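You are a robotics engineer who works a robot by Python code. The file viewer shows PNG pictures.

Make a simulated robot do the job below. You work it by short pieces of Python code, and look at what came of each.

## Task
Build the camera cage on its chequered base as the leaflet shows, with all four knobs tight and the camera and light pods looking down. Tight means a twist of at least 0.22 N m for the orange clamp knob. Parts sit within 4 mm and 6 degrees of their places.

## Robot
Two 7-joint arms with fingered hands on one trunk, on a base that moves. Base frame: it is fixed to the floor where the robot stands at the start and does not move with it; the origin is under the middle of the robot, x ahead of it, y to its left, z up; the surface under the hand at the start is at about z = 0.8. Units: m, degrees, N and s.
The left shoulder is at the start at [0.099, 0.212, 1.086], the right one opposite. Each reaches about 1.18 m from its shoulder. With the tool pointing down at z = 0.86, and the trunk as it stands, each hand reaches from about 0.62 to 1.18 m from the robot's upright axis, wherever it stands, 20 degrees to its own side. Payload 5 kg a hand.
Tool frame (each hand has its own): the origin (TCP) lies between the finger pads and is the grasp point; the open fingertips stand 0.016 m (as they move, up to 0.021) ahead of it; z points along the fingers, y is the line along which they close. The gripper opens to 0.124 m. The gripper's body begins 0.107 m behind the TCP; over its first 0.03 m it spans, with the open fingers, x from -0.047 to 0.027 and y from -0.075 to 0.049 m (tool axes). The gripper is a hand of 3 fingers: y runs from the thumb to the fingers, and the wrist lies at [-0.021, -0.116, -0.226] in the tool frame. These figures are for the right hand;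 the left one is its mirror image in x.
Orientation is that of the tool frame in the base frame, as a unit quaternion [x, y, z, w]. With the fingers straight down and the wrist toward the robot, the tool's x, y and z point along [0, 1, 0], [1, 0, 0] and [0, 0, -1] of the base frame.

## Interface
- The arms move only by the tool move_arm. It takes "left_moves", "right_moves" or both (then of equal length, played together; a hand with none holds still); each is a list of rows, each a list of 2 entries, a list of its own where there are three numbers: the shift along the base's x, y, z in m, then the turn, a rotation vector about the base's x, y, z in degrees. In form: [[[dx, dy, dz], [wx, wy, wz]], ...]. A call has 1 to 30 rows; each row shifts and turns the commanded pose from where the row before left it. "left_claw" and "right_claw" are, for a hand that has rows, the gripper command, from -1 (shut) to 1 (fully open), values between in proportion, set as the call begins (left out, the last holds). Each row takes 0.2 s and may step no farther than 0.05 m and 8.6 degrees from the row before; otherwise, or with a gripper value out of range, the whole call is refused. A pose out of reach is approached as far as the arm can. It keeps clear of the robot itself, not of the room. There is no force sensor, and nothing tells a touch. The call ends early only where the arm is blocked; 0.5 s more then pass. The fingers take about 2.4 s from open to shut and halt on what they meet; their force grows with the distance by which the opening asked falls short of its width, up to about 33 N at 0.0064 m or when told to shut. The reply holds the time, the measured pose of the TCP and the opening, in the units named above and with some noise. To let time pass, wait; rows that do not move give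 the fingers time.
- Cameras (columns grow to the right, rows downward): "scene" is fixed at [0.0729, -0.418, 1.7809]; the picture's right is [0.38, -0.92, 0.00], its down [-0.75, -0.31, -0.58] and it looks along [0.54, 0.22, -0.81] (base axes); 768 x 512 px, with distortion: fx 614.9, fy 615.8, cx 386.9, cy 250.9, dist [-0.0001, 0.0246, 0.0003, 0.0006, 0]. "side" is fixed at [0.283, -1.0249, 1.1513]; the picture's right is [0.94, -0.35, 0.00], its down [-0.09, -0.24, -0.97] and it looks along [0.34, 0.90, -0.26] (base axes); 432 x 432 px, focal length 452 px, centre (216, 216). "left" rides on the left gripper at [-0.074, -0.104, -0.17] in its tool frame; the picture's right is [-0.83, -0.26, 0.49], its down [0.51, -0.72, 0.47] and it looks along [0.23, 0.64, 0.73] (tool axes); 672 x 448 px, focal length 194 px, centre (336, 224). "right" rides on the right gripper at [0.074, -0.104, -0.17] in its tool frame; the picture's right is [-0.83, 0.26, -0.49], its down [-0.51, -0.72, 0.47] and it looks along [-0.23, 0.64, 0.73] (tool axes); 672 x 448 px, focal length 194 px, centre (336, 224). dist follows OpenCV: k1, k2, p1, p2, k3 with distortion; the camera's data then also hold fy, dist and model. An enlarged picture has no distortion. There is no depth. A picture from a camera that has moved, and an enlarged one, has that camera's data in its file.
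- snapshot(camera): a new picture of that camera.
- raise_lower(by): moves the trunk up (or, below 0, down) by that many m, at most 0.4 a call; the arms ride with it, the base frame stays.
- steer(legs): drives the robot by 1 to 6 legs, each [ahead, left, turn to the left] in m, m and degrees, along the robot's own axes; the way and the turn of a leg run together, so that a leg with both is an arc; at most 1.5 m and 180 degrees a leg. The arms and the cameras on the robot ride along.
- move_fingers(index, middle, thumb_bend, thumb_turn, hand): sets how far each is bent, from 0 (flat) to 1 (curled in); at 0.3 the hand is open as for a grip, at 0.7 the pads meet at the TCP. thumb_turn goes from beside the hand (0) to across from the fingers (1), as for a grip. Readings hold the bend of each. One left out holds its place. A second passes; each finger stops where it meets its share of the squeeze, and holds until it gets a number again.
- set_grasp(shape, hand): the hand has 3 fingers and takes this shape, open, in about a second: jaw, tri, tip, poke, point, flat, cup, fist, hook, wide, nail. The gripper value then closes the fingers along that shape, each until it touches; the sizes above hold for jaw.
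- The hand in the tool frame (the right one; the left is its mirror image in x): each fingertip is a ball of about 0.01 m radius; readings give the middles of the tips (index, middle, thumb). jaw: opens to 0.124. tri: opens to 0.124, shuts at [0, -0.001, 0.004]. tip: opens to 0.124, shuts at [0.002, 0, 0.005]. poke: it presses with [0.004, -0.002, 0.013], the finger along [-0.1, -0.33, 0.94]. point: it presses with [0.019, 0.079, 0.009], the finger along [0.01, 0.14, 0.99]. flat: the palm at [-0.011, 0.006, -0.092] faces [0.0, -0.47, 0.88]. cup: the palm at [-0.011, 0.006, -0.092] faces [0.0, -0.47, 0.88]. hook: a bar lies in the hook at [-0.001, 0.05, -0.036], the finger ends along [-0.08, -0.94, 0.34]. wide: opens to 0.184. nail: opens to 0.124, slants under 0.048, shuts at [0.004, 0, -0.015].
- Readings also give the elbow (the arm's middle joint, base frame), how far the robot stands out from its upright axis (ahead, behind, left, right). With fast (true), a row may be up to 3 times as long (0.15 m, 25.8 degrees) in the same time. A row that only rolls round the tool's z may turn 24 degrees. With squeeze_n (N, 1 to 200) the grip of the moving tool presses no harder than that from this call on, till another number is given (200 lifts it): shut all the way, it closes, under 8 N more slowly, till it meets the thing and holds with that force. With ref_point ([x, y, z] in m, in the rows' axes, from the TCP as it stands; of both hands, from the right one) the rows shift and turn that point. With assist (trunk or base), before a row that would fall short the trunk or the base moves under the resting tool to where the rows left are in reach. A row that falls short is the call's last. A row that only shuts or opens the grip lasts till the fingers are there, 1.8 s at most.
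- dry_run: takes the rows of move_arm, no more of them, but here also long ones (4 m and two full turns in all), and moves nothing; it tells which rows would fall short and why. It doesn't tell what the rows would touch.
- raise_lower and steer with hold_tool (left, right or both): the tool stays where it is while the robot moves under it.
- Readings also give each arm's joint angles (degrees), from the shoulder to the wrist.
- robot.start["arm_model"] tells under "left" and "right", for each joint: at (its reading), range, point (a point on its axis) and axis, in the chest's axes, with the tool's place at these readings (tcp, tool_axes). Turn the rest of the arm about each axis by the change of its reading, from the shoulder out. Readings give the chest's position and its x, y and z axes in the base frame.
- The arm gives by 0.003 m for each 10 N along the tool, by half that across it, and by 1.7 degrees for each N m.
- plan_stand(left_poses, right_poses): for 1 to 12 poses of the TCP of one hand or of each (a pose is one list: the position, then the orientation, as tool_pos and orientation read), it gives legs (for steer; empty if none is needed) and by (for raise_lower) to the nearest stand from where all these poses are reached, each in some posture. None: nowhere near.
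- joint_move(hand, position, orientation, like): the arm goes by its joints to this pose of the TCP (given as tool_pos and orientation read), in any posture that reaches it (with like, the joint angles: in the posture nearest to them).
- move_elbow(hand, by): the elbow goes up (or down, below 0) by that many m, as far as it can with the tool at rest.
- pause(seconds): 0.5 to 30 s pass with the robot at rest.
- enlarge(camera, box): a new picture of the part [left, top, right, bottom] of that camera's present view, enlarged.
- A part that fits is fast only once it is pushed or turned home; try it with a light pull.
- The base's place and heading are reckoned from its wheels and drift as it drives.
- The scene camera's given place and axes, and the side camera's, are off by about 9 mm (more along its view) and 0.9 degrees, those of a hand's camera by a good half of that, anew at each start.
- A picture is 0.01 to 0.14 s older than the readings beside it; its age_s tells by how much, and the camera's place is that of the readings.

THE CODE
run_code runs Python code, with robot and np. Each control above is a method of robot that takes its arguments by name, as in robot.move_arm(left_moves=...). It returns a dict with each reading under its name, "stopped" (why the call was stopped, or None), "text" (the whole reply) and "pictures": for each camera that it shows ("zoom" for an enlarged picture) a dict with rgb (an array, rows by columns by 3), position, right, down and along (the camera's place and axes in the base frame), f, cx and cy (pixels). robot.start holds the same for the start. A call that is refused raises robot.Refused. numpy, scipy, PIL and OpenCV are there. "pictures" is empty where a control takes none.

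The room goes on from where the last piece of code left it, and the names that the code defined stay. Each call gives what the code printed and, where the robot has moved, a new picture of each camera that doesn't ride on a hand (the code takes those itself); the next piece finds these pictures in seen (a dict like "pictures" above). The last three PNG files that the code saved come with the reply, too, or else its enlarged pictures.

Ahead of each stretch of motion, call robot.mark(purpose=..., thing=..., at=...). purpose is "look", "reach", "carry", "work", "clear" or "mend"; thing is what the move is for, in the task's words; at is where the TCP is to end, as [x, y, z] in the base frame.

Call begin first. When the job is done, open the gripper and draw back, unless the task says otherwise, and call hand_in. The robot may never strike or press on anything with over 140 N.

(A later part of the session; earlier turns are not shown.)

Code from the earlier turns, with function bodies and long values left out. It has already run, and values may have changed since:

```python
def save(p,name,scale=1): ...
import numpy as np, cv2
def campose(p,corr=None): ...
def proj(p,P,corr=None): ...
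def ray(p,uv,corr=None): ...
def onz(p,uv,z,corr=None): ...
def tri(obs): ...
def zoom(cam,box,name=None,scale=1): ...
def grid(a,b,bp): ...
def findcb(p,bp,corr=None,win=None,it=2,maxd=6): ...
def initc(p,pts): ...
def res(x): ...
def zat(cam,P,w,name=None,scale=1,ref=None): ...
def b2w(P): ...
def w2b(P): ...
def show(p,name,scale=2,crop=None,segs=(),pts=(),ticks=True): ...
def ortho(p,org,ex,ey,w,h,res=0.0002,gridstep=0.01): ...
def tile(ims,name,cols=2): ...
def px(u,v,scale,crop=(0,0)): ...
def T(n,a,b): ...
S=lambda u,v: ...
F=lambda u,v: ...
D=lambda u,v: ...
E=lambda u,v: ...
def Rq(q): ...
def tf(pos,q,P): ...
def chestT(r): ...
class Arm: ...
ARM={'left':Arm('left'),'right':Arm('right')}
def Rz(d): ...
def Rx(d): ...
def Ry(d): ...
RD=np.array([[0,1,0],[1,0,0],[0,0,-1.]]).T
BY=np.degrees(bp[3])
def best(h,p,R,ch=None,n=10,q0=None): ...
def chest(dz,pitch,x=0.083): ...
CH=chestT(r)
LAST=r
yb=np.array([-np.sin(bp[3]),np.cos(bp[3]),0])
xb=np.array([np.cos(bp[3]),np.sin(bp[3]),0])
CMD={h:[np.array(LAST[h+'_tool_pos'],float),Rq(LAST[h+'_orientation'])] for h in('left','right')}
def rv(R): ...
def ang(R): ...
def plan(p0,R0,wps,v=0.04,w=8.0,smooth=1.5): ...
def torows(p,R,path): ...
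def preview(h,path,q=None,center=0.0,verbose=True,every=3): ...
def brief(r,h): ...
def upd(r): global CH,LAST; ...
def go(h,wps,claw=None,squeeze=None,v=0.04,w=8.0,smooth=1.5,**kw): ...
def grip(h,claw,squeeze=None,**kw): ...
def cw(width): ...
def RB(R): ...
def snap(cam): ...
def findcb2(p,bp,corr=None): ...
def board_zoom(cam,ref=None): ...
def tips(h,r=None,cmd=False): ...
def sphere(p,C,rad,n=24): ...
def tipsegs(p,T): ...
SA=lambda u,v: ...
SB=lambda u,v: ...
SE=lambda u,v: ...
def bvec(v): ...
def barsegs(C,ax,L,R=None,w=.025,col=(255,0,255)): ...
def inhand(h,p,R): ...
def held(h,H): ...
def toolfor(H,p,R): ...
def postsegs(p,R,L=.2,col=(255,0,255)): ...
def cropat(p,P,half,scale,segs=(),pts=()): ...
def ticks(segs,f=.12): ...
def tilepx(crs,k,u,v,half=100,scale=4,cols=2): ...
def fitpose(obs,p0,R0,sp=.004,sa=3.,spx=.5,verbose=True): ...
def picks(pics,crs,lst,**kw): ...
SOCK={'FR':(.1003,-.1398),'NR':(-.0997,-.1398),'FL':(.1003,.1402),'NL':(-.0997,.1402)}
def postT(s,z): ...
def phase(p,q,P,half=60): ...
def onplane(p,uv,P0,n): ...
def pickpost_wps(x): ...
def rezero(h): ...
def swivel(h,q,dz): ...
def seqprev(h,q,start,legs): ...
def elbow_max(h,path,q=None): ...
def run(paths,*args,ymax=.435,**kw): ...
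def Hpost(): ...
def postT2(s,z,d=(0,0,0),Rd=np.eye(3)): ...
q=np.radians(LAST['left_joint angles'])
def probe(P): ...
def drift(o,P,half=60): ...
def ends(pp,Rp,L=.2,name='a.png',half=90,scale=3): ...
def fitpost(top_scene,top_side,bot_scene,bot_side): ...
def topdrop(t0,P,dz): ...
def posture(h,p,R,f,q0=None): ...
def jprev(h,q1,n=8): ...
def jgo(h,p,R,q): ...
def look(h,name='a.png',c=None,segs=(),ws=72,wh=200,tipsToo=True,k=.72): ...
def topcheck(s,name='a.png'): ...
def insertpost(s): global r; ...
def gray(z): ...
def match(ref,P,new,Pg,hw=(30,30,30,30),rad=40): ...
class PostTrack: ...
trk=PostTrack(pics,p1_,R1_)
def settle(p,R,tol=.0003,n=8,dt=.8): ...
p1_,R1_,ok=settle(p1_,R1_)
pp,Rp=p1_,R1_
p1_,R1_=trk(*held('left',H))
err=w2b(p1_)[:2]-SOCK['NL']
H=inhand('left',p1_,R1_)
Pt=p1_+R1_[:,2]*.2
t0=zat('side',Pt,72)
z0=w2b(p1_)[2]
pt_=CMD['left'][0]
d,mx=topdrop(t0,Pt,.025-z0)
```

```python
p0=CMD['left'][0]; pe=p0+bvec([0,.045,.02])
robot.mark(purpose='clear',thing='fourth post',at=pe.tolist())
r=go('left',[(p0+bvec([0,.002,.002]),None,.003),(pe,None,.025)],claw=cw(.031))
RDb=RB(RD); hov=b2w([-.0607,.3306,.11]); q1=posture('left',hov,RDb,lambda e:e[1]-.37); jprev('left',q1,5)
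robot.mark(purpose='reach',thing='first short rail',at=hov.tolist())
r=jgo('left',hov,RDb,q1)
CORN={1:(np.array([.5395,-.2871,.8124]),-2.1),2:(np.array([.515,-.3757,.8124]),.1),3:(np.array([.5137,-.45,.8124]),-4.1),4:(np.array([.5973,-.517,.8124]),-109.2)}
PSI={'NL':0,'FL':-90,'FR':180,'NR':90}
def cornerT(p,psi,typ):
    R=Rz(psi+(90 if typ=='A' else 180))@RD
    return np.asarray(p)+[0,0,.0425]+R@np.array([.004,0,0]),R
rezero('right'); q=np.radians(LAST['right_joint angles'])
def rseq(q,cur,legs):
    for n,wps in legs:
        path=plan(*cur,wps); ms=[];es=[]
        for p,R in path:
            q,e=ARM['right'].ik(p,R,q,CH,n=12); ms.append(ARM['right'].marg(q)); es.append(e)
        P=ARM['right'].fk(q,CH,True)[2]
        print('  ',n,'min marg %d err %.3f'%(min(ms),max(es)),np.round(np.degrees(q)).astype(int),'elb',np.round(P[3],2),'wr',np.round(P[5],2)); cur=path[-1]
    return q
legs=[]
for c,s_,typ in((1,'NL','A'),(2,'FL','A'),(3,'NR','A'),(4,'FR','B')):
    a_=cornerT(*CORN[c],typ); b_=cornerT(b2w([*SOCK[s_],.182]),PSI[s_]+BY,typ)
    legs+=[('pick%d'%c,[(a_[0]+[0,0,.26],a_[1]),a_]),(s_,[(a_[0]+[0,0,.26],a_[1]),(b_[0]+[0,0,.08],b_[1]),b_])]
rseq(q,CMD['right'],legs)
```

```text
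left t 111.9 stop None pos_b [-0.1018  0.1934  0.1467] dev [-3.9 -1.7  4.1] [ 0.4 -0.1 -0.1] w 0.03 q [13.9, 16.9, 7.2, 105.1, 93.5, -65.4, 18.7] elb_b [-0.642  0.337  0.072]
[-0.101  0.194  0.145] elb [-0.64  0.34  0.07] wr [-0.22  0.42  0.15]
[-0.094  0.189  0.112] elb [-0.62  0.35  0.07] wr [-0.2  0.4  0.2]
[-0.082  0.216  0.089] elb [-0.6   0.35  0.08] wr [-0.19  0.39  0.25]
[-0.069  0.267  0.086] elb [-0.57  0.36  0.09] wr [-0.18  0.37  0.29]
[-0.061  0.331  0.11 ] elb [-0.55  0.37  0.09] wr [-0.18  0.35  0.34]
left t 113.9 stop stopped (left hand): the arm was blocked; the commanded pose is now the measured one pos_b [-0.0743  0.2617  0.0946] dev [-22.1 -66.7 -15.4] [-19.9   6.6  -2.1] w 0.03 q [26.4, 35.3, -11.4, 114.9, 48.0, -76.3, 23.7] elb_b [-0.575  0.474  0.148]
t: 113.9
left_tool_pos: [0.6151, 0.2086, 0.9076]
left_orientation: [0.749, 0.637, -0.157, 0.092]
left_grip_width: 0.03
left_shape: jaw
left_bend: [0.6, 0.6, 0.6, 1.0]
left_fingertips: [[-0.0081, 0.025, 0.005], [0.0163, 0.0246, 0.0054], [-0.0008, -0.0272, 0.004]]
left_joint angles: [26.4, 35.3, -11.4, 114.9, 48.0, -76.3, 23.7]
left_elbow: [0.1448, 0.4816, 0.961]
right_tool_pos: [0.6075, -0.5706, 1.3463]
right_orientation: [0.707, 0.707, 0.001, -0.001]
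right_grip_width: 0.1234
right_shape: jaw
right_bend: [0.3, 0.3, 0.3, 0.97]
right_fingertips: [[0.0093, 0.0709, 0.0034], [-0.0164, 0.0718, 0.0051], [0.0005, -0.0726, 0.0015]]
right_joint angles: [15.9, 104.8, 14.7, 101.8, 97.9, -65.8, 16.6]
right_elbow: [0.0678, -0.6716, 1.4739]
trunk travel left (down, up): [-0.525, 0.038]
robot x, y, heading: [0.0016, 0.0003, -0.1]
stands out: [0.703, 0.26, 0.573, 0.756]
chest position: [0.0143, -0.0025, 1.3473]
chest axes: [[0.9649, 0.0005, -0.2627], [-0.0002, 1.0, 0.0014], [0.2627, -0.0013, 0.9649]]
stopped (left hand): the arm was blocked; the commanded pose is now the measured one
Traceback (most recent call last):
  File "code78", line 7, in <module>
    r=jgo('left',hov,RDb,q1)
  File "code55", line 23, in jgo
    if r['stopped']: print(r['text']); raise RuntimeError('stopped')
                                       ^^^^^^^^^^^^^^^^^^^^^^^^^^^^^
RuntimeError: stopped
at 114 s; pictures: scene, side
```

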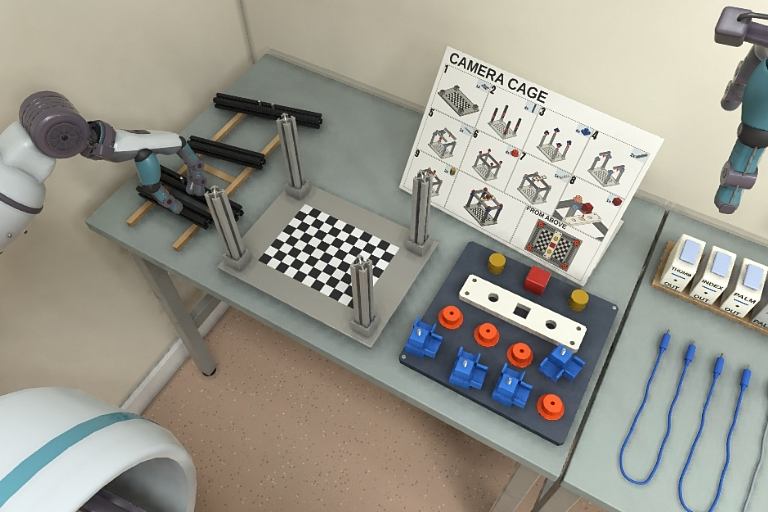

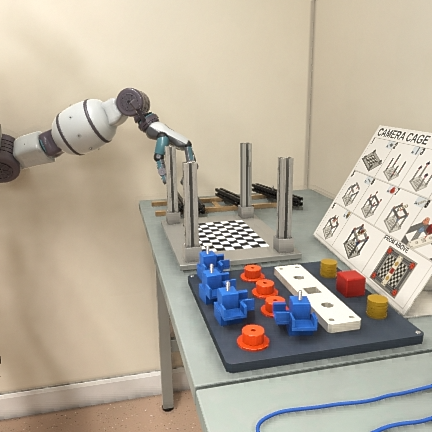

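```python
rezero('left'); q0=np.radians(LAST['left_joint angles'])
for dz in(-.05,-.06,-.07):
    q=swivel('left',q0,dz); print(dz,np.round(np.degrees(q)),w2b(ARM['left'].fk(q,CH,True)[2][3]))
robot.mark(purpose='mend',thing='first short rail',at=CMD['left'][0].tolist())
r=robot.move_elbow(hand='left',by=-0.07); upd(r); brief(r,'left'); print(r['stands out'],r['chest position'])
path=plan(*CMD['left'],[(hov,RDb)]); print(elbow_max('left',path)); preview('left',path)
```

```text
-0.05 [ 25.  23.  -2. 115.  42. -86.  14.] [-0.567   0.3888  0.101 ]
-0.06 [ 25.  20.   1. 115.  40. -88.  11.] [-0.5624  0.3636  0.0911]
-0.07 [ 25.  15.   4. 115.  37. -91.   8.] [-0.555   0.3307  0.081 ]
left t 115.4 stop None pos_b [-0.0739  0.2621  0.0945] dev [-2.1  1.2  3.5] [-0.2 -0.1  0. ] w 0.03 q [25.0, 14.8, 4.3, 114.9, 37.4, -91.2, 7.4] elb_b [-0.553  0.329  0.078]
[0.703, 0.26, 0.431, 0.755] [0.0158, -0.0018, 1.3458]
0.3787133990001749
0 [ 25  15   3 115  36 -91   7] e0.000 elb [-0.55  0.33  0.08] wr [-0.17  0.36  0.31]
3 [ 27  21  -1 118  24 -90   5] e0.000 elb [-0.55  0.37  0.1 ] wr [-0.18  0.35  0.33]
4 [ 27  21  -1 118  23 -90   5] e0.000 elb [-0.55  0.38  0.1 ] wr [-0.18  0.35  0.34]
at 115 s; pictures: scene, side
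```

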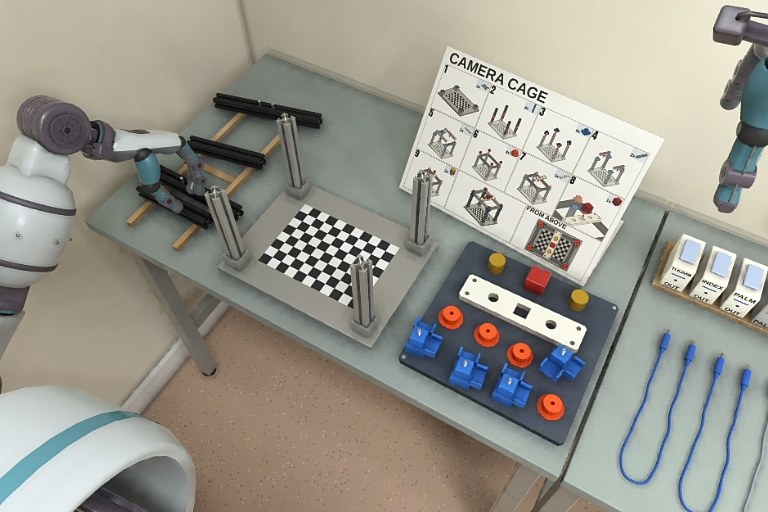

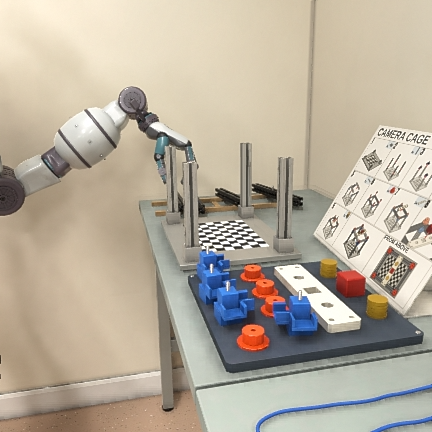

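```python
CORN={1:(np.array([.5395,-.2871,.8124]),-2.1),2:(np.array([.515,-.3757,.8124]),.1),3:(np.array([.5137,-.45,.8124]),-4.1),4:(np.array([.5973,-.517,.8124]),-109.2)}
PSI={'NL':0,'FL':-90,'FR':180,'NR':90}
def cornerT(p,psi,typ):
    R=Rz(psi+(90 if typ=='A' else 180))@RD
    return np.asarray(p)+[0,0,.0425]+R@np.array([.004,0,0]),R
rezero('right'); q=np.radians(LAST['right_joint angles'])
def rseq(q,cur,legs,h='right'):
    for n,wps in legs:
        path=plan(*cur,wps); ms=[];es=[]
        for p,R in path:
            q,e=ARM[h].ik(p,R,q,CH,n=12); ms.append(ARM[h].marg(q)); es.append(e)
        P=ARM[h].fk(q,CH,True)[2]
        print('  ',n,'min marg %d err %.3f'%(min(ms),max(es)),np.round(np.degrees(q)).astype(int),'elb',np.round(P[3],2),'wr',np.round(P[5],2)); cur=path[-1]
    return q
legs=[]
for c,s_,typ in((1,'NL','A'),(2,'FL','A'),(3,'NR','A'),(4,'FR','B')):
    a_=cornerT(*CORN[c],typ); b_=cornerT(b2w([*SOCK[s_],.182]),PSI[s_]+BY,typ)
    legs+=[('pick%d'%c,[(a_[0]+[0,0,.26],a_[1]),a_]),(s_,[(a_[0]+[0,0,.26],a_[1]),(b_[0]+[0,0,.08],b_[1]),b_])]
rseq(q,CMD['right'],legs)
```

```text
pick1 min marg 5 err 0.000 [-61 121  36 106 138 -30 -85] elb [ 0.3  -0.61  1.38] wr [ 0.55 -0.4   1.08]
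   NL min marg 0 err 0.012 [-66 147  70 113  95 -35  -7] elb [ 0.45 -0.45  1.39] wr [ 0.57 -0.04  1.26]
   pick2 min marg 0 err 0.000 [-66 109  45 104 131 -43 -90] elb [ 0.22 -0.66  1.34] wr [ 0.53 -0.49  1.08]
   FL min marg 0 err 0.097 [-66 147  71 106  53 -61  94] elb [ 0.45 -0.45  1.39] wr [ 0.62 -0.05  1.27]
   pick3 min marg 0 err 0.083 [-66 104  46  98 134 -47 -94] elb [ 0.18 -0.67  1.34] wr [ 0.52 -0.57  1.08]
   NR min marg 1 err 0.000 [ -60  138   60  103  130  -87 -123] elb [ 0.4  -0.51  1.42] wr [ 0.66 -0.18  1.26]
   pick4 min marg 0 err 0.000 [-66 109  44  84 147 -45 -94] elb [ 0.22 -0.66  1.34] wr [ 0.58 -0.63  1.08]
   FR min marg 2 err 0.000 [-44 141  39 109  58 -46  94] elb [ 0.38 -0.49  1.51] wr [ 0.62 -0.21  1.26]
at 115 s; pictures: none, as the robot has not moved
```

```python
def segdist(a,b,c,d,n=25):
    t=np.linspace(0,1,n)[:,None]; P=a+(b-a)*t; u=d-c; s_=np.clip(((P-c)@u)/(u@u),0,1); return np.linalg.norm(P-(c+s_[:,None]*u),axis=1).min()
def caps(h,q):
    p,R,P,Ax=ARM[h].fk(q,CH,True); f=(P[4]-P[5])/np.linalg.norm(P[4]-P[5]); m=1 if h=='right' else -1
    T=lambda x,y,z:p+R@np.array([m*x,y,z])
    return [('upper',P[1],P[3],.07),('fore',P[3],P[4],.06),('bulge',P[5]+f*.15,P[5]+f*.22,.075),('neck',P[5],P[5]+f*.12,.048),('wrist',P[5],T(-.02,-.06,-.15),.042),('palm',T(-.005,-.05,-.14),T(-.005,.03,-.09),.035),('cam',T(.074,-.104,-.17),T(.03,-.09,-.18),.014)]
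def los(h,q,P,cam='scene'):
    c=robot.start['pictures'][cam]['position']
    d=[(segdist(a,b,np.asarray(P),c)-r_,n) for n,a,b,r_ in caps(h,q)]; m=min(d); return '%s %.3f'%(m[1],m[0])
def rseq(q,cur,legs,h='right'):
    for n,wps in legs:
        path=plan(*cur,wps); ms=[];es=[]
        for p,R in path:
            q,e=ARM[h].ik(p,R,q,CH,n=12); ms.append(ARM[h].marg(q)); es.append(e)
        P=ARM[h].fk(q,CH,True)[2]; cur=path[-1]
        print('  ',n,'marg %d err %.3f'%(min(ms),max(es)),np.round(np.degrees(q)).astype(int),'elb',np.round(P[3],2),'los',los(h,q,cur[0]-[0,0,.04]),'|',los(h,q,cur[0]-[0,0,.04],'side'))
    return q
q0=np.radians(LAST['right_joint angles'])
for dz in(-.15,-.25,-.35):
    q=swivel('right',q0,dz); print(dz,np.round(np.degrees(q))); rseq(q,CMD['right'],legs)
```

```text
-0.15 [-66.  95. 110. 102.  86. -82.  17.]
   pick1 marg 0 err 0.000 [-66 118  44 106 130 -33 -79] elb [ 0.28 -0.62  1.35] los palm 0.036 | palm 0.096
   NL marg 0 err 0.012 [-66 147  70 113  95 -35  -7] elb [ 0.45 -0.45  1.39] los cam 0.026 | palm 0.100
   pick2 marg 0 err 0.000 [-66 109  45 104 131 -43 -90] elb [ 0.22 -0.66  1.34] los palm 0.030 | palm 0.095
   FL marg 0 err 0.097 [-66 147  71 106  53 -61  94] elb [ 0.45 -0.45  1.39] los neck 0.020 | palm 0.107
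   pick3 marg 0 err 0.083 [-66 104  46  98 134 -47 -94] elb [ 0.18 -0.67  1.34] los palm 0.029 | palm 0.094
   NR marg 1 err 0.000 [ -60  138   60  103  130  -87 -123] elb [ 0.4  -0.51  1.42] los upper 0.018 | palm 0.097
   pick4 marg 0 err 0.000 [-66 109  44  84 147 -45 -94] elb [ 0.22 -0.66  1.34] los palm 0.040 | palm 0.093
   FR marg 2 err 0.000 [-44 141  39 109  58 -46  94] elb [ 0.38 -0.49  1.51] los upper 0.014 | palm 0.098
-0.25 [-66.  95. 110. 102.  86. -82.  17.]
   pick1 marg 0 err 0.000 [-66 118  44 106 130 -33 -79] elb [ 0.28 -0.62  1.35] los palm 0.036 | palm 0.096
   NL marg 0 err 0.012 [-66 147  70 113  95 -35  -7] elb [ 0.45 -0.45  1.39] los cam 0.026 | palm 0.100
   pick2 marg 0 err 0.000 [-66 109  45 104 131 -43 -90] elb [ 0.22 -0.66  1.34] los palm 0.030 | palm 0.095
   FL marg 0 err 0.097 [-66 147  71 106  53 -61  94] elb [ 0.45 -0.45  1.39] los neck 0.020 | palm 0.107
   pick3 marg 0 err 0.083 [-66 104  46  98 134 -47 -94] elb [ 0.18 -0.67  1.34] los palm 0.029 | palm 0.094
   NR marg 1 err 0.000 [ -60  138   60  103  130  -87 -123] elb [ 0.4  -0.51  1.42] los upper 0.018 | palm 0.097
   pick4 marg 0 err 0.000 [-66 109  44  84 147 -45 -94] elb [ 0.22 -0.66  1.34] los palm 0.040 | palm 0.093
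   FR marg 2 err 0.000 [-44 141  39 109  58 -46  94] elb [ 0.38 -0.49  1.51] los upper 0.014 | palm 0.098
-0.35 [-66.  95. 110. 102.  86. -82.  17.]
   pick1 marg 0 err 0.000 [-66 118  44 106 130 -33 -79] elb [ 0.28 -0.62  1.35] los palm 0.036 | palm 0.096
   NL marg 0 err 0.012 [-66 147  70 113  95 -35  -7] elb [ 0.45 -0.45  1.39] los cam 0.026 | palm 0.100
   pick2 marg 0 err 0.000 [-66 109  45 104 131 -43 -90] elb [ 0.22 -0.66  1.34] los palm 0.030 | palm 0.095
   FL marg 0 err 0.097 [-66 147  71 106  53 -61  94] elb [ 0.45 -0.45  1.39] los neck 0.020 | palm 0.107
   pick3 marg 0 err 0.083 [-66 104  46  98 134 -47 -94] elb [ 0.18 -0.67  1.34] los palm 0.029 | palm 0.094
   NR marg 1 err 0.000 [ -60  138   60  103  130  -87 -123] elb [ 0.4  -0.51  1.42] los upper 0.018 | palm 0.097
   pick4 marg 0 err 0.000 [-66 109  44  84 147 -45 -94] elb [ 0.22 -0.66  1.34] los palm 0.040 | palm 0.093
   FR marg 2 err 0.000 [-44 141  39 109  58 -46  94] elb [ 0.38 -0.49  1.51] los upper 0.014 | palm 0.098
at 115 s; pictures: none, as the robot has not moved
```

```python
a_=cornerT(*CORN[1],'A'); hovR=(a_[0]+[0,0,.30],a_[1])
qs,e=ARM['right'].ik(*hovR,np.radians([60,60,-40,110,100,-70,-50]),CH,center=.2); print(np.degrees(qs),e)
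for dz in(.1,0,-.1):
    q=swivel('right',qs,dz); print(dz,np.round(np.degrees(q))); rseq(q,hovR,[('pick1',[a_])]+legs[1:])
jprev('right',qs)
```

```text
[ 75.9505  70.8719 -50.1536 115.4888 113.2368 -78.7622 -46.1583] 1.469470827583445e-06
0.1 [118.  74. -99. 115. 123. -67. -53.]
   pick1 marg 28 err 0.000 [  95   67 -110  106  116  -42  -70] elb [ 0.24 -0.64  1.29] los palm 0.036 | palm 0.096
   NL marg 24 err 0.000 [ 113   32 -109  111   95  -37   -7] elb [ 0.46 -0.44  1.38] los cam 0.033 | palm 0.099
   pick2 marg 23 err 0.000 [  98   74 -114  104  123  -48  -84] elb [ 0.19 -0.67  1.3 ] los palm 0.030 | palm 0.095
   FL marg 25 err 0.000 [ 113   18 -110   93   58  -70   93] elb [ 0.5  -0.33  1.39] los bulge 0.013 | palm 0.098
   pick3 marg 20 err 0.000 [ 108   77 -126   98  131  -48  -92] elb [ 0.17 -0.67  1.33] los palm 0.029 | palm 0.094
   NR marg 20 err 0.000 [ 116   44 -114  103  127  -90 -120] elb [ 0.4  -0.52  1.39] los palm 0.022 | palm 0.097
   pick4 marg 23 err 0.000 [ 105   73 -123   84  140  -47  -90] elb [ 0.2  -0.66  1.32] los palm 0.040 | palm 0.093
   FR marg 22 err 0.000 [ 124   47 -124  109   55  -57   85] elb [ 0.37 -0.54  1.43] los bulge 0.005 | palm 0.098
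0 [ 76.  71. -50. 115. 113. -79. -46.]
   pick1 marg 28 err 0.000 [ 56  66 -61 106 101 -58 -63] elb [ 0.19 -0.64  1.18] los palm 0.036 | palm 0.096
   NL marg 24 err 0.000 [ 79  31 -68 111  77 -68  -9] elb [ 0.42 -0.43  1.16] los cam 0.033 | upper 0.023
   pick2 marg 23 err 0.000 [ 55  74 -63 104 110 -59 -77] elb [ 0.15 -0.66  1.23] los palm 0.030 | palm 0.095
   FL marg 20 err 0.000 [ 85  19 -73  93  35 -91  73] elb [ 0.47 -0.33  1.19] los bulge -0.042 | upper 0.097
   pick3 marg 24 err 0.000 [ 61  79 -72  98 119 -57 -85] elb [ 0.13 -0.68  1.26] los palm 0.029 | palm 0.094
   NR marg 0 err 0.000 [  83   45  -70  103  111 -112 -108] elb [ 0.38 -0.52  1.21] los palm 0.022 | upper 0.090
   pick4 marg 3 err 0.000 [ 63  74 -69  84 120 -57 -80] elb [ 0.16 -0.66  1.24] los palm 0.040 | palm 0.093
   FR marg 31 err 0.000 [ 84  50 -72 109  44 -79  65] elb [ 0.35 -0.56  1.23] los bulge -0.011 | palm 0.098
-0.1 [ 57.  60. -23. 115. 105. -93. -41.]
   pick1 marg 23 err 0.000 [ 34  56 -29 106  89 -74 -62] elb [ 0.15 -0.6   1.08] los palm 0.036 | bulge 0.080
   NL marg 24 err 0.000 [ 65  24 -51 111  69 -83 -14] elb [ 0.39 -0.38  1.07] los cam 0.033 | upper -0.016
   pick2 marg 23 err 0.000 [ 29  65 -27 104  99 -72 -74] elb [ 0.12 -0.64  1.13] los palm 0.030 | bulge 0.093
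   FL marg 12 err 0.000 [ 74  14 -57  93  23 -98  62] elb [ 0.45 -0.3   1.11] los bulge -0.068 | upper 0.087
   pick3 marg 18 err 0.000 [ 36  75 -40  98 111 -64 -81] elb [ 0.11 -0.67  1.21] los palm 0.029 | palm 0.094
   NR marg 0 err 0.000 [  83   45  -70  103  111 -112 -108] elb [ 0.38 -0.52  1.21] los palm 0.022 | upper 0.090
   pick4 marg 3 err 0.000 [ 63  74 -69  84 120 -57 -80] elb [ 0.16 -0.66  1.24] los palm 0.040 | palm 0.093
   FR marg 31 err 0.000 [ 84  50 -72 109  44 -79  65] elb [ 0.35 -0.56  1.23] los bulge -0.011 | palm 0.098
[ 0.016 -0.512  0.532] elb [-0.51 -0.68  0.66] wr [-0.1  -0.55  0.76]
[-0.01  -0.513  0.486] elb [-0.52 -0.69  0.62] wr [-0.1  -0.57  0.72]
[-0.029 -0.494  0.442] elb [-0.52 -0.7   0.58] wr [-0.11 -0.57  0.67]
[-0.043 -0.459  0.405] elb [-0.5  -0.7   0.54] wr [-0.1  -0.55  0.64]
[-0.054 -0.411  0.376] elb [-0.48 -0.69  0.5 ] wr [-0.09 -0.52  0.6 ]
[-0.064 -0.356  0.357] elb [-0.45 -0.68  0.48] wr [-0.08 -0.47  0.58]
[-0.076 -0.297  0.346] elb [-0.41 -0.67  0.46] wr [-0.07 -0.42  0.57]
[-0.091 -0.24   0.342] elb [-0.37 -0.65  0.46] wr [-0.06 -0.35  0.57]
at 115 s; pictures: none, as the robot has not moved
```

```python
hovR=(a_[0]+[0,-.03,.30],a_[1]); q1=swivel('right',ARM['right'].ik(*hovR,qs,CH)[0],.08); print(np.degrees(q1))
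robot.mark(purpose='reach',thing='first blue corner piece',at=a_[0].tolist())
r=jgo('right',*hovR,q1)
pr=plan(*CMD['right'],[(a_[0]+[0,-.01,.10],a_[1],.028),(a_[0]+[0,0,.035],a_[1],.02)]); pl=plan(*CMD['left'],[(hov,RDb)],v=.02,w=4)
r=run({'right':pr,'left':pl},{'right':cw(.034)}); print(r['right_fingertips'])
def box(x0,x1,y0,y1,z0,z1):
    c=[np.array([x,y,z])/1000. for z in(z0,z1) for x,y in((x0,y0),(x1,y0),(x1,y1),(x0,y1))]
    return [(c[i],c[j]) for i,j in[(0,1),(1,2),(2,3),(3,0),(4,5),(5,6),(6,7),(7,4),(0,4),(1,5),(2,6),(3,7)]]
CM=box(-17,17,-17,17,0,22)+box(-12.5,12.5,-12.5,12.5,22,47)+box(17,35.7,-17,17,18,36)+box(-17,17,-35.7,-17,18,36)
def msegs(M,p,R,col=(255,0,255)): return [(p+R@a,p+R@b,col) for a,b in M]
a,b,e=look('right',segs=ticks(msegs(CM,CORN[1][0],Rz(CORN[1][1]))),k=1)
```

```text
[112.5883  76.6879 -93.2996 113.7682 122.7882 -70.1062 -55.39  ]
right t 121.2 stop None pos_b [-0.0903 -0.2709  0.3454] dev [-2.7 -0.8  3.5] [ 0.1  0.1 -0.2] w 0.1234 q [108.4, 77.2, -87.7, 114.1, 122.3, -71.4, -54.6] elb_b [-0.401 -0.664  0.536]
right t 124.2 stop None pos_b [-0.0933 -0.2401  0.0815] dev [-1.8  0.1  4.6] [0.2 0.1 0. ] w 0.0345 q [88.8, 70.2, -98.6, 108.8, 112.6, -48.0, -66.0] elb_b [-0.358 -0.641  0.468]
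left t 124.2 stop None pos_b [-0.0642  0.3336  0.1137] dev [-3.1  3.4  3.7] [-0.2 -0.3 -0.1] w 0.03 q [26.1, 21.3, -0.8, 118.5, 23.0, -89.6, 5.0] elb_b [-0.555  0.382  0.099]
[[0.008, 0.0269, 0.0045], [-0.0145, 0.0269, 0.0042], [-0.0002, -0.0284, 0.0028]]
at 124 s; pictures: scene, side, a.png
```

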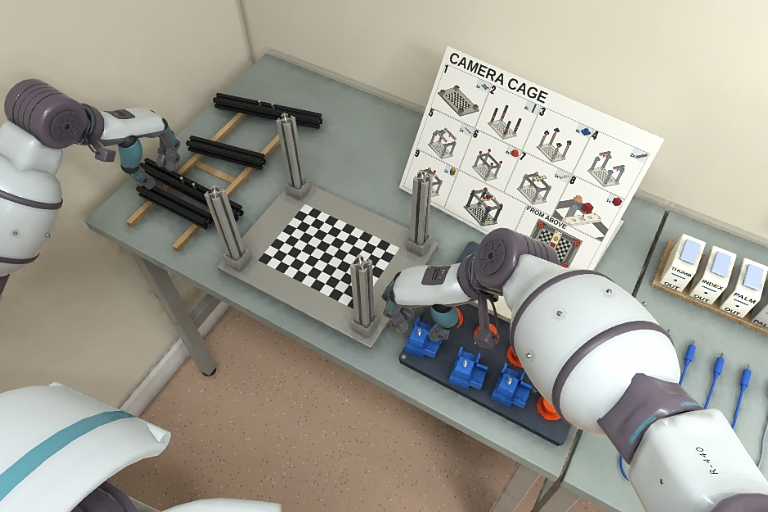

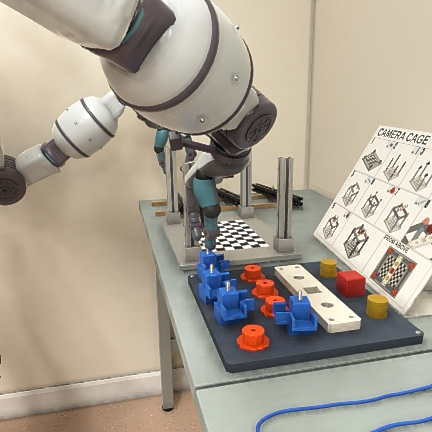

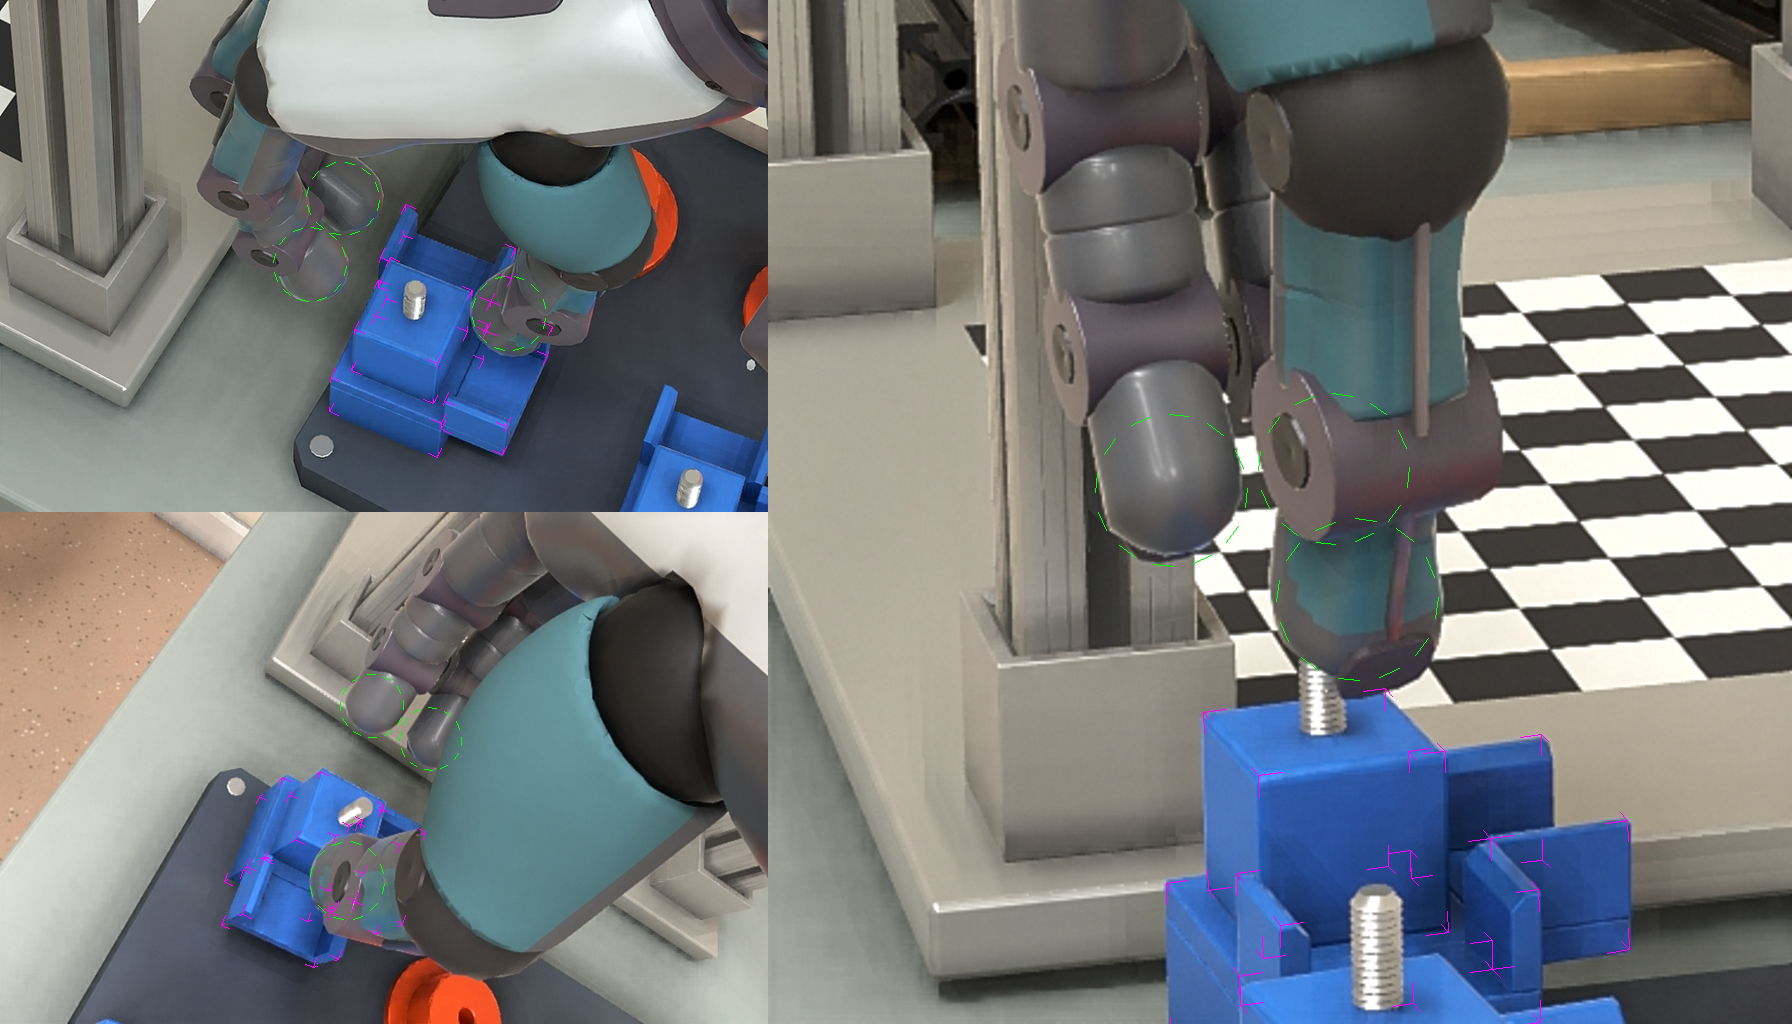

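```python
def cornerT(p,psi,typ):
    R=Rz(psi+(90 if typ=='A' else 180))@RD
    return np.asarray(p)+[0,0,.0445]+R@np.array([.0038 if typ=='A' else .003,0,0]),R
a_=cornerT(*CORN[1],'A')
r=go('right',[(*a_,.012)]); r=grip('right',-1,squeeze=8); print(r['right_fingertips'])
a,b,e=look('right',segs=ticks(msegs(CM,CORN[1][0],Rz(CORN[1][1]))))
```

```text
right t 125.6 stop None pos_b [-0.0948 -0.239   0.0473] dev [-3.4  1.4  3.4] [0.2 0.2 0. ] w 0.0345 q [85.7, 68.7, -98.7, 106.7, 112.2, -45.8, -67.9] elb_b [-0.354 -0.634  0.458]
right t 126.7 stop None pos_b [-0.0947 -0.239   0.0477] dev [-3.3  1.4  3.8] [0.2 0.1 0. ] w 0.0207 q [85.8, 68.7, -98.7, 106.8, 112.2, -45.8, -67.8] elb_b [-0.354 -0.634  0.458]
[[0.0081, 0.0178, 0.0049], [-0.0155, 0.0202, 0.0053], [0.0, -0.0228, 0.0042]]
at 127 s; pictures: scene, side, a.png
```

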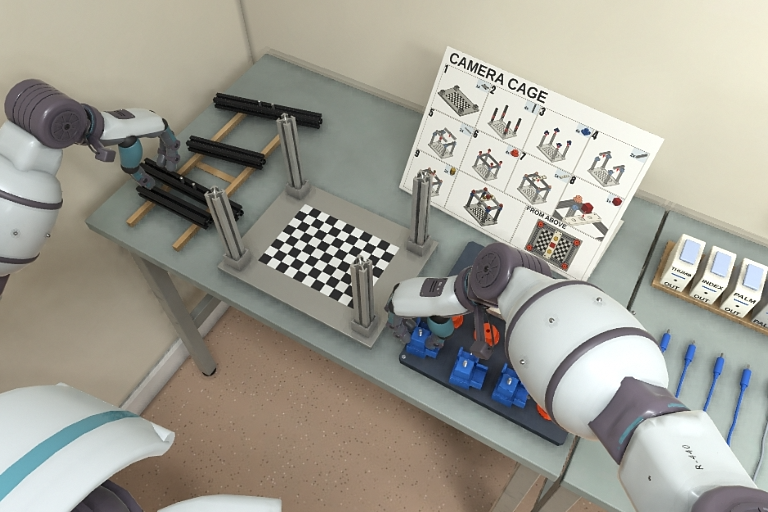

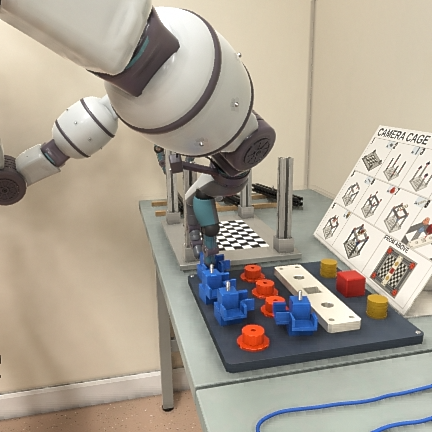

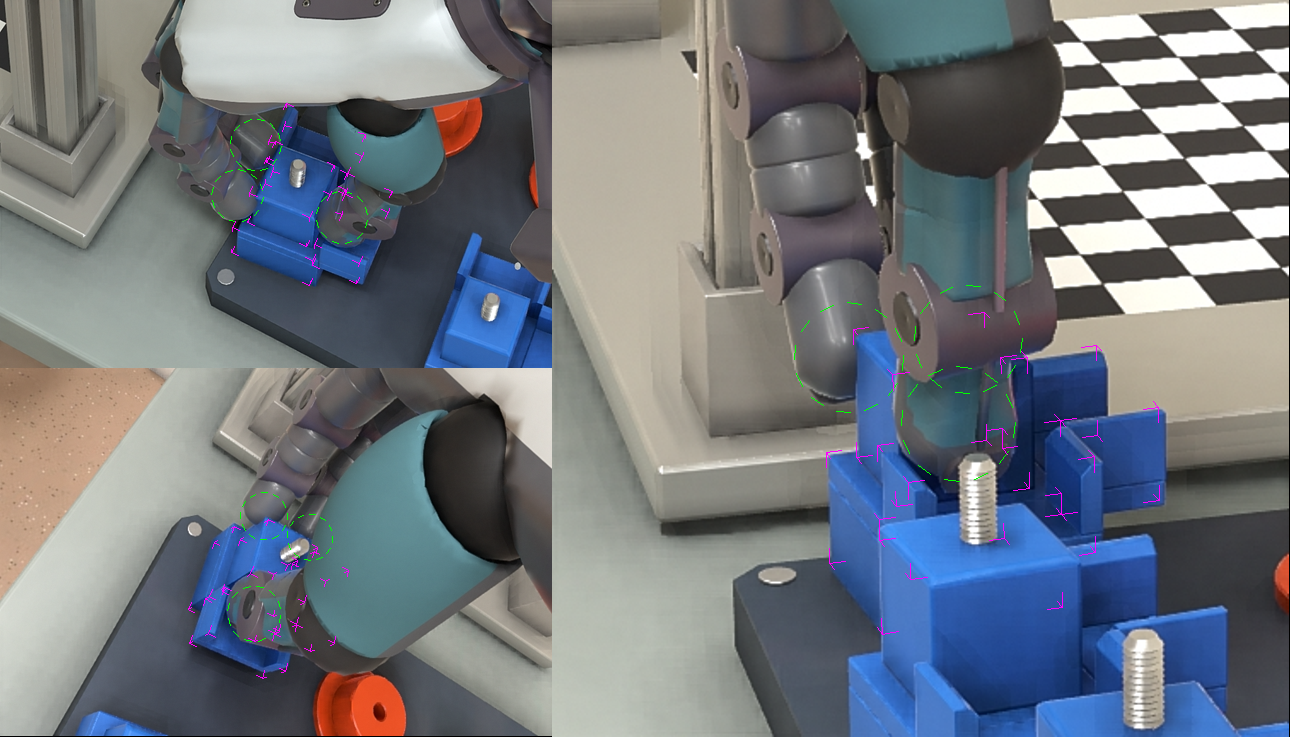

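```python
TOP={}
ims=[]
for s_ in SOCK:
    P=b2w([*SOCK[s_],.2]); zz=zat('scene',P,128); ims.append(ortho(zz,P,-yb,xb,.04,.04,.000125,gridstep=.0125))
tile(ims,'b.png',4)
H=inhand('right',CORN[1][0]+[0,-.001,0],Rz(CORN[1][1]))
def cornT(s,z,top=None): return toolfor(H,b2w([*(top or TOP.get(s,SOCK[s])),z]),RB(Rz(PSI[s])))
pT,RT=cornT('NL',.208); p0,R0=CMD['right']
robot.mark(purpose='carry',thing='first blue corner piece',at=cornT('NL',.182)[0].tolist())
r=go('right',[(p0+[0,0,.03],R0,.02),(p0+[0,-.005,.215],R0),(b2w([-.1,-.18,.295]),R0),(pT+bvec([0,-.02,.03]),RT),(pT,RT,.015)]); print(r['right_fingertips'])
def view(h,M,p,R,c=None,name='a.png',half=130,scale=2.5,hw=190,extra=(),cams=('scene','side')):
    c=p if c is None else c; ims=[];crs=[];pics=[]
    for cam in list(cams)+([h] if h else []):
        z=zat(cam,c,{'scene':128,'side':72}.get(cam,hw)); im,cr=cropat(z,c,half,scale,segs=ticks(msegs(M,p,R))+list(extra)); ims.append(im); crs.append(cr); pics.append(z)
    tile(ims,name,3); global VW; VW=dict(half=half,scale=scale,cols=3); return pics,crs
pp,Rp=held('right',H); pics,crs=view('right',CM,pp,Rp,pp+Rp@[.005,-.005,.02])
```

```text
right t 131.2 stop None pos_b [-0.1073  0.1435  0.2564] dev [-3.1  2.9  3.9] [ 0.1  0.1 -0.2] w 0.019 q [105.9, 33.8, -96.6, 112.3, 91.6, -47.0, -5.6] elb_b [-0.152 -0.411  0.53 ]
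[[0.0094, 0.0179, 0.0051], [-0.0166, 0.0188, 0.0054], [0.0, -0.0228, 0.0042]]
at 131 s; pictures: scene, side, b.png, a.png
```

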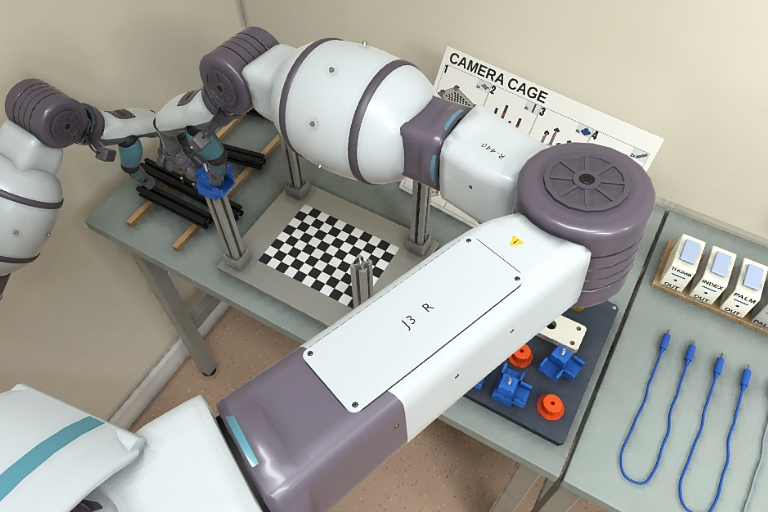

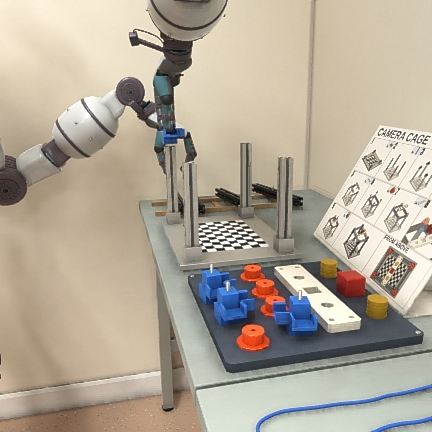

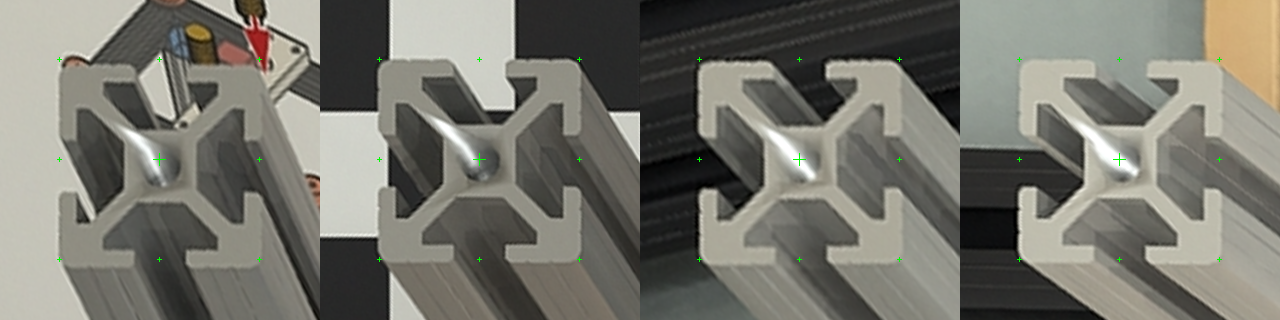

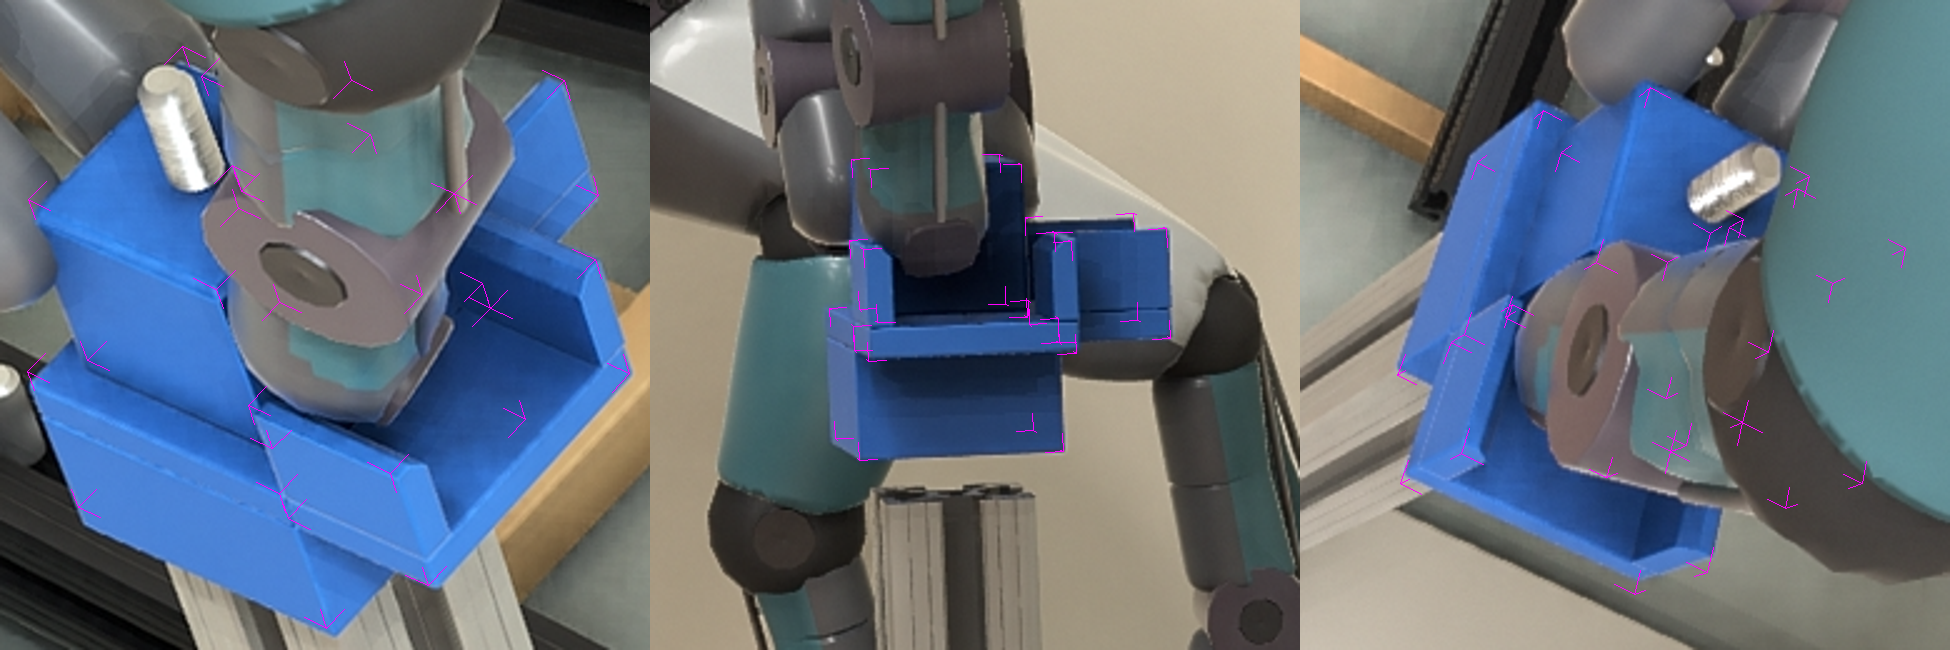

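```python
TOP={'FR':(.0997,-.1401),'NR':(-.1003,-.1401),'FL':(.0999,.1400),'NL':(-.1003,.1399)}
def fitm(lst,sp=.01,sa=6):
    p1,R1=fitpose(picks(pics,crs,lst,**VW),pp,Rp,sp=sp,sa=sa); print('at',w2b(p1)); return p1,R1
p1_,R1_=fitm([(0,(-17,17,0),82,523),(0,(-17,-17,0),335,637),(0,(-17,17,22),35,385),(0,(-17,-35.7,18),436,587),(0,(17,-35.7,18),632,373),(0,(0,0,61),166,80),
 (1,(-17,-17,0),860,459),(1,(17,-17,0),1065,452),(1,(-17,17,0),833,442),(1,(35.7,-17,18),1171,338),(1,(35.7,-17,36),1168,229),(1,(-17,-35.7,18),872,358),(1,(17,-35.7,18),1078,350)])
def sidez(ref,P,dz,hw=(30,20,30,20)):
    new=zat('side',P+[0,0,dz],72); u,mx=match(ref,P,new,P+[0,0,dz],hw,rad=60); X=onplane(new,u,P,yb); return w2b(X)-w2b(P),round(mx,2)
def insertcorner(s,m):
    """m: a model point on the corner that the side camera sees"""
    global r
    P=p1_+R1_@np.array(m)/1000; ref=zat('side',P,72); z0=w2b(p1_)[2]
    r=go('right',[(*cornT(s,.203),.003),(*cornT(s,.194),.004)],smooth=1,w=2); d,mx=sidez(ref,P,.194-z0); print('z',z0+d[2],d,mx)
    if z0+d[2]<.1965:
        r=go('right',[(*cornT(s,.179),.005)],smooth=1); d,mx=sidez(ref,P,.182-z0); print('z',z0+d[2],d,mx)
    return z0+d[2]
H=inhand('right',p1_,R1_); insertcorner('NL',(26,-17,27))
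pp,Rp=b2w([*TOP['NL'],.182]),RB(Rz(PSI['NL'])); pics,crs=view(None,CM,pp,Rp,pp+Rp@[.005,-.005,.02])
```

```text
shift_b mm [-0.61 -1.26 -0.2 ] rot_b [-1.08  0.14  1.08] res px [1.6 1.2 1.4 0.6 0.7 0.6 0.8 1.1 0.8 0.8 1.1 0.9 0.6]
at [-0.1006  0.1387  0.2078]
right t 132.5 stop None pos_b [-0.1065  0.1402  0.2425] dev [-3.  -0.8  3.8] [-0.3  0.1 -0.1] w 0.019 q [104.7, 34.3, -97.1, 112.8, 89.2, -45.5, -4.1] elb_b [-0.155 -0.416  0.52 ]
z 0.17542481005304622 [-0.018  -0.     -0.0324] 0.74
right t 133.6 stop None pos_b [-0.1063  0.1417  0.2315] dev [-2.6  0.7  7.8] [-0. -0. -0.] w 0.0192 q [104.0, 34.0, -98.0, 112.2, 88.3, -44.3, -4.4] elb_b [-0.155 -0.412  0.514]
z 0.16276475974057547 [-0.0182  0.     -0.045 ] 0.72
at 134 s; pictures: scene, side, a.png
```

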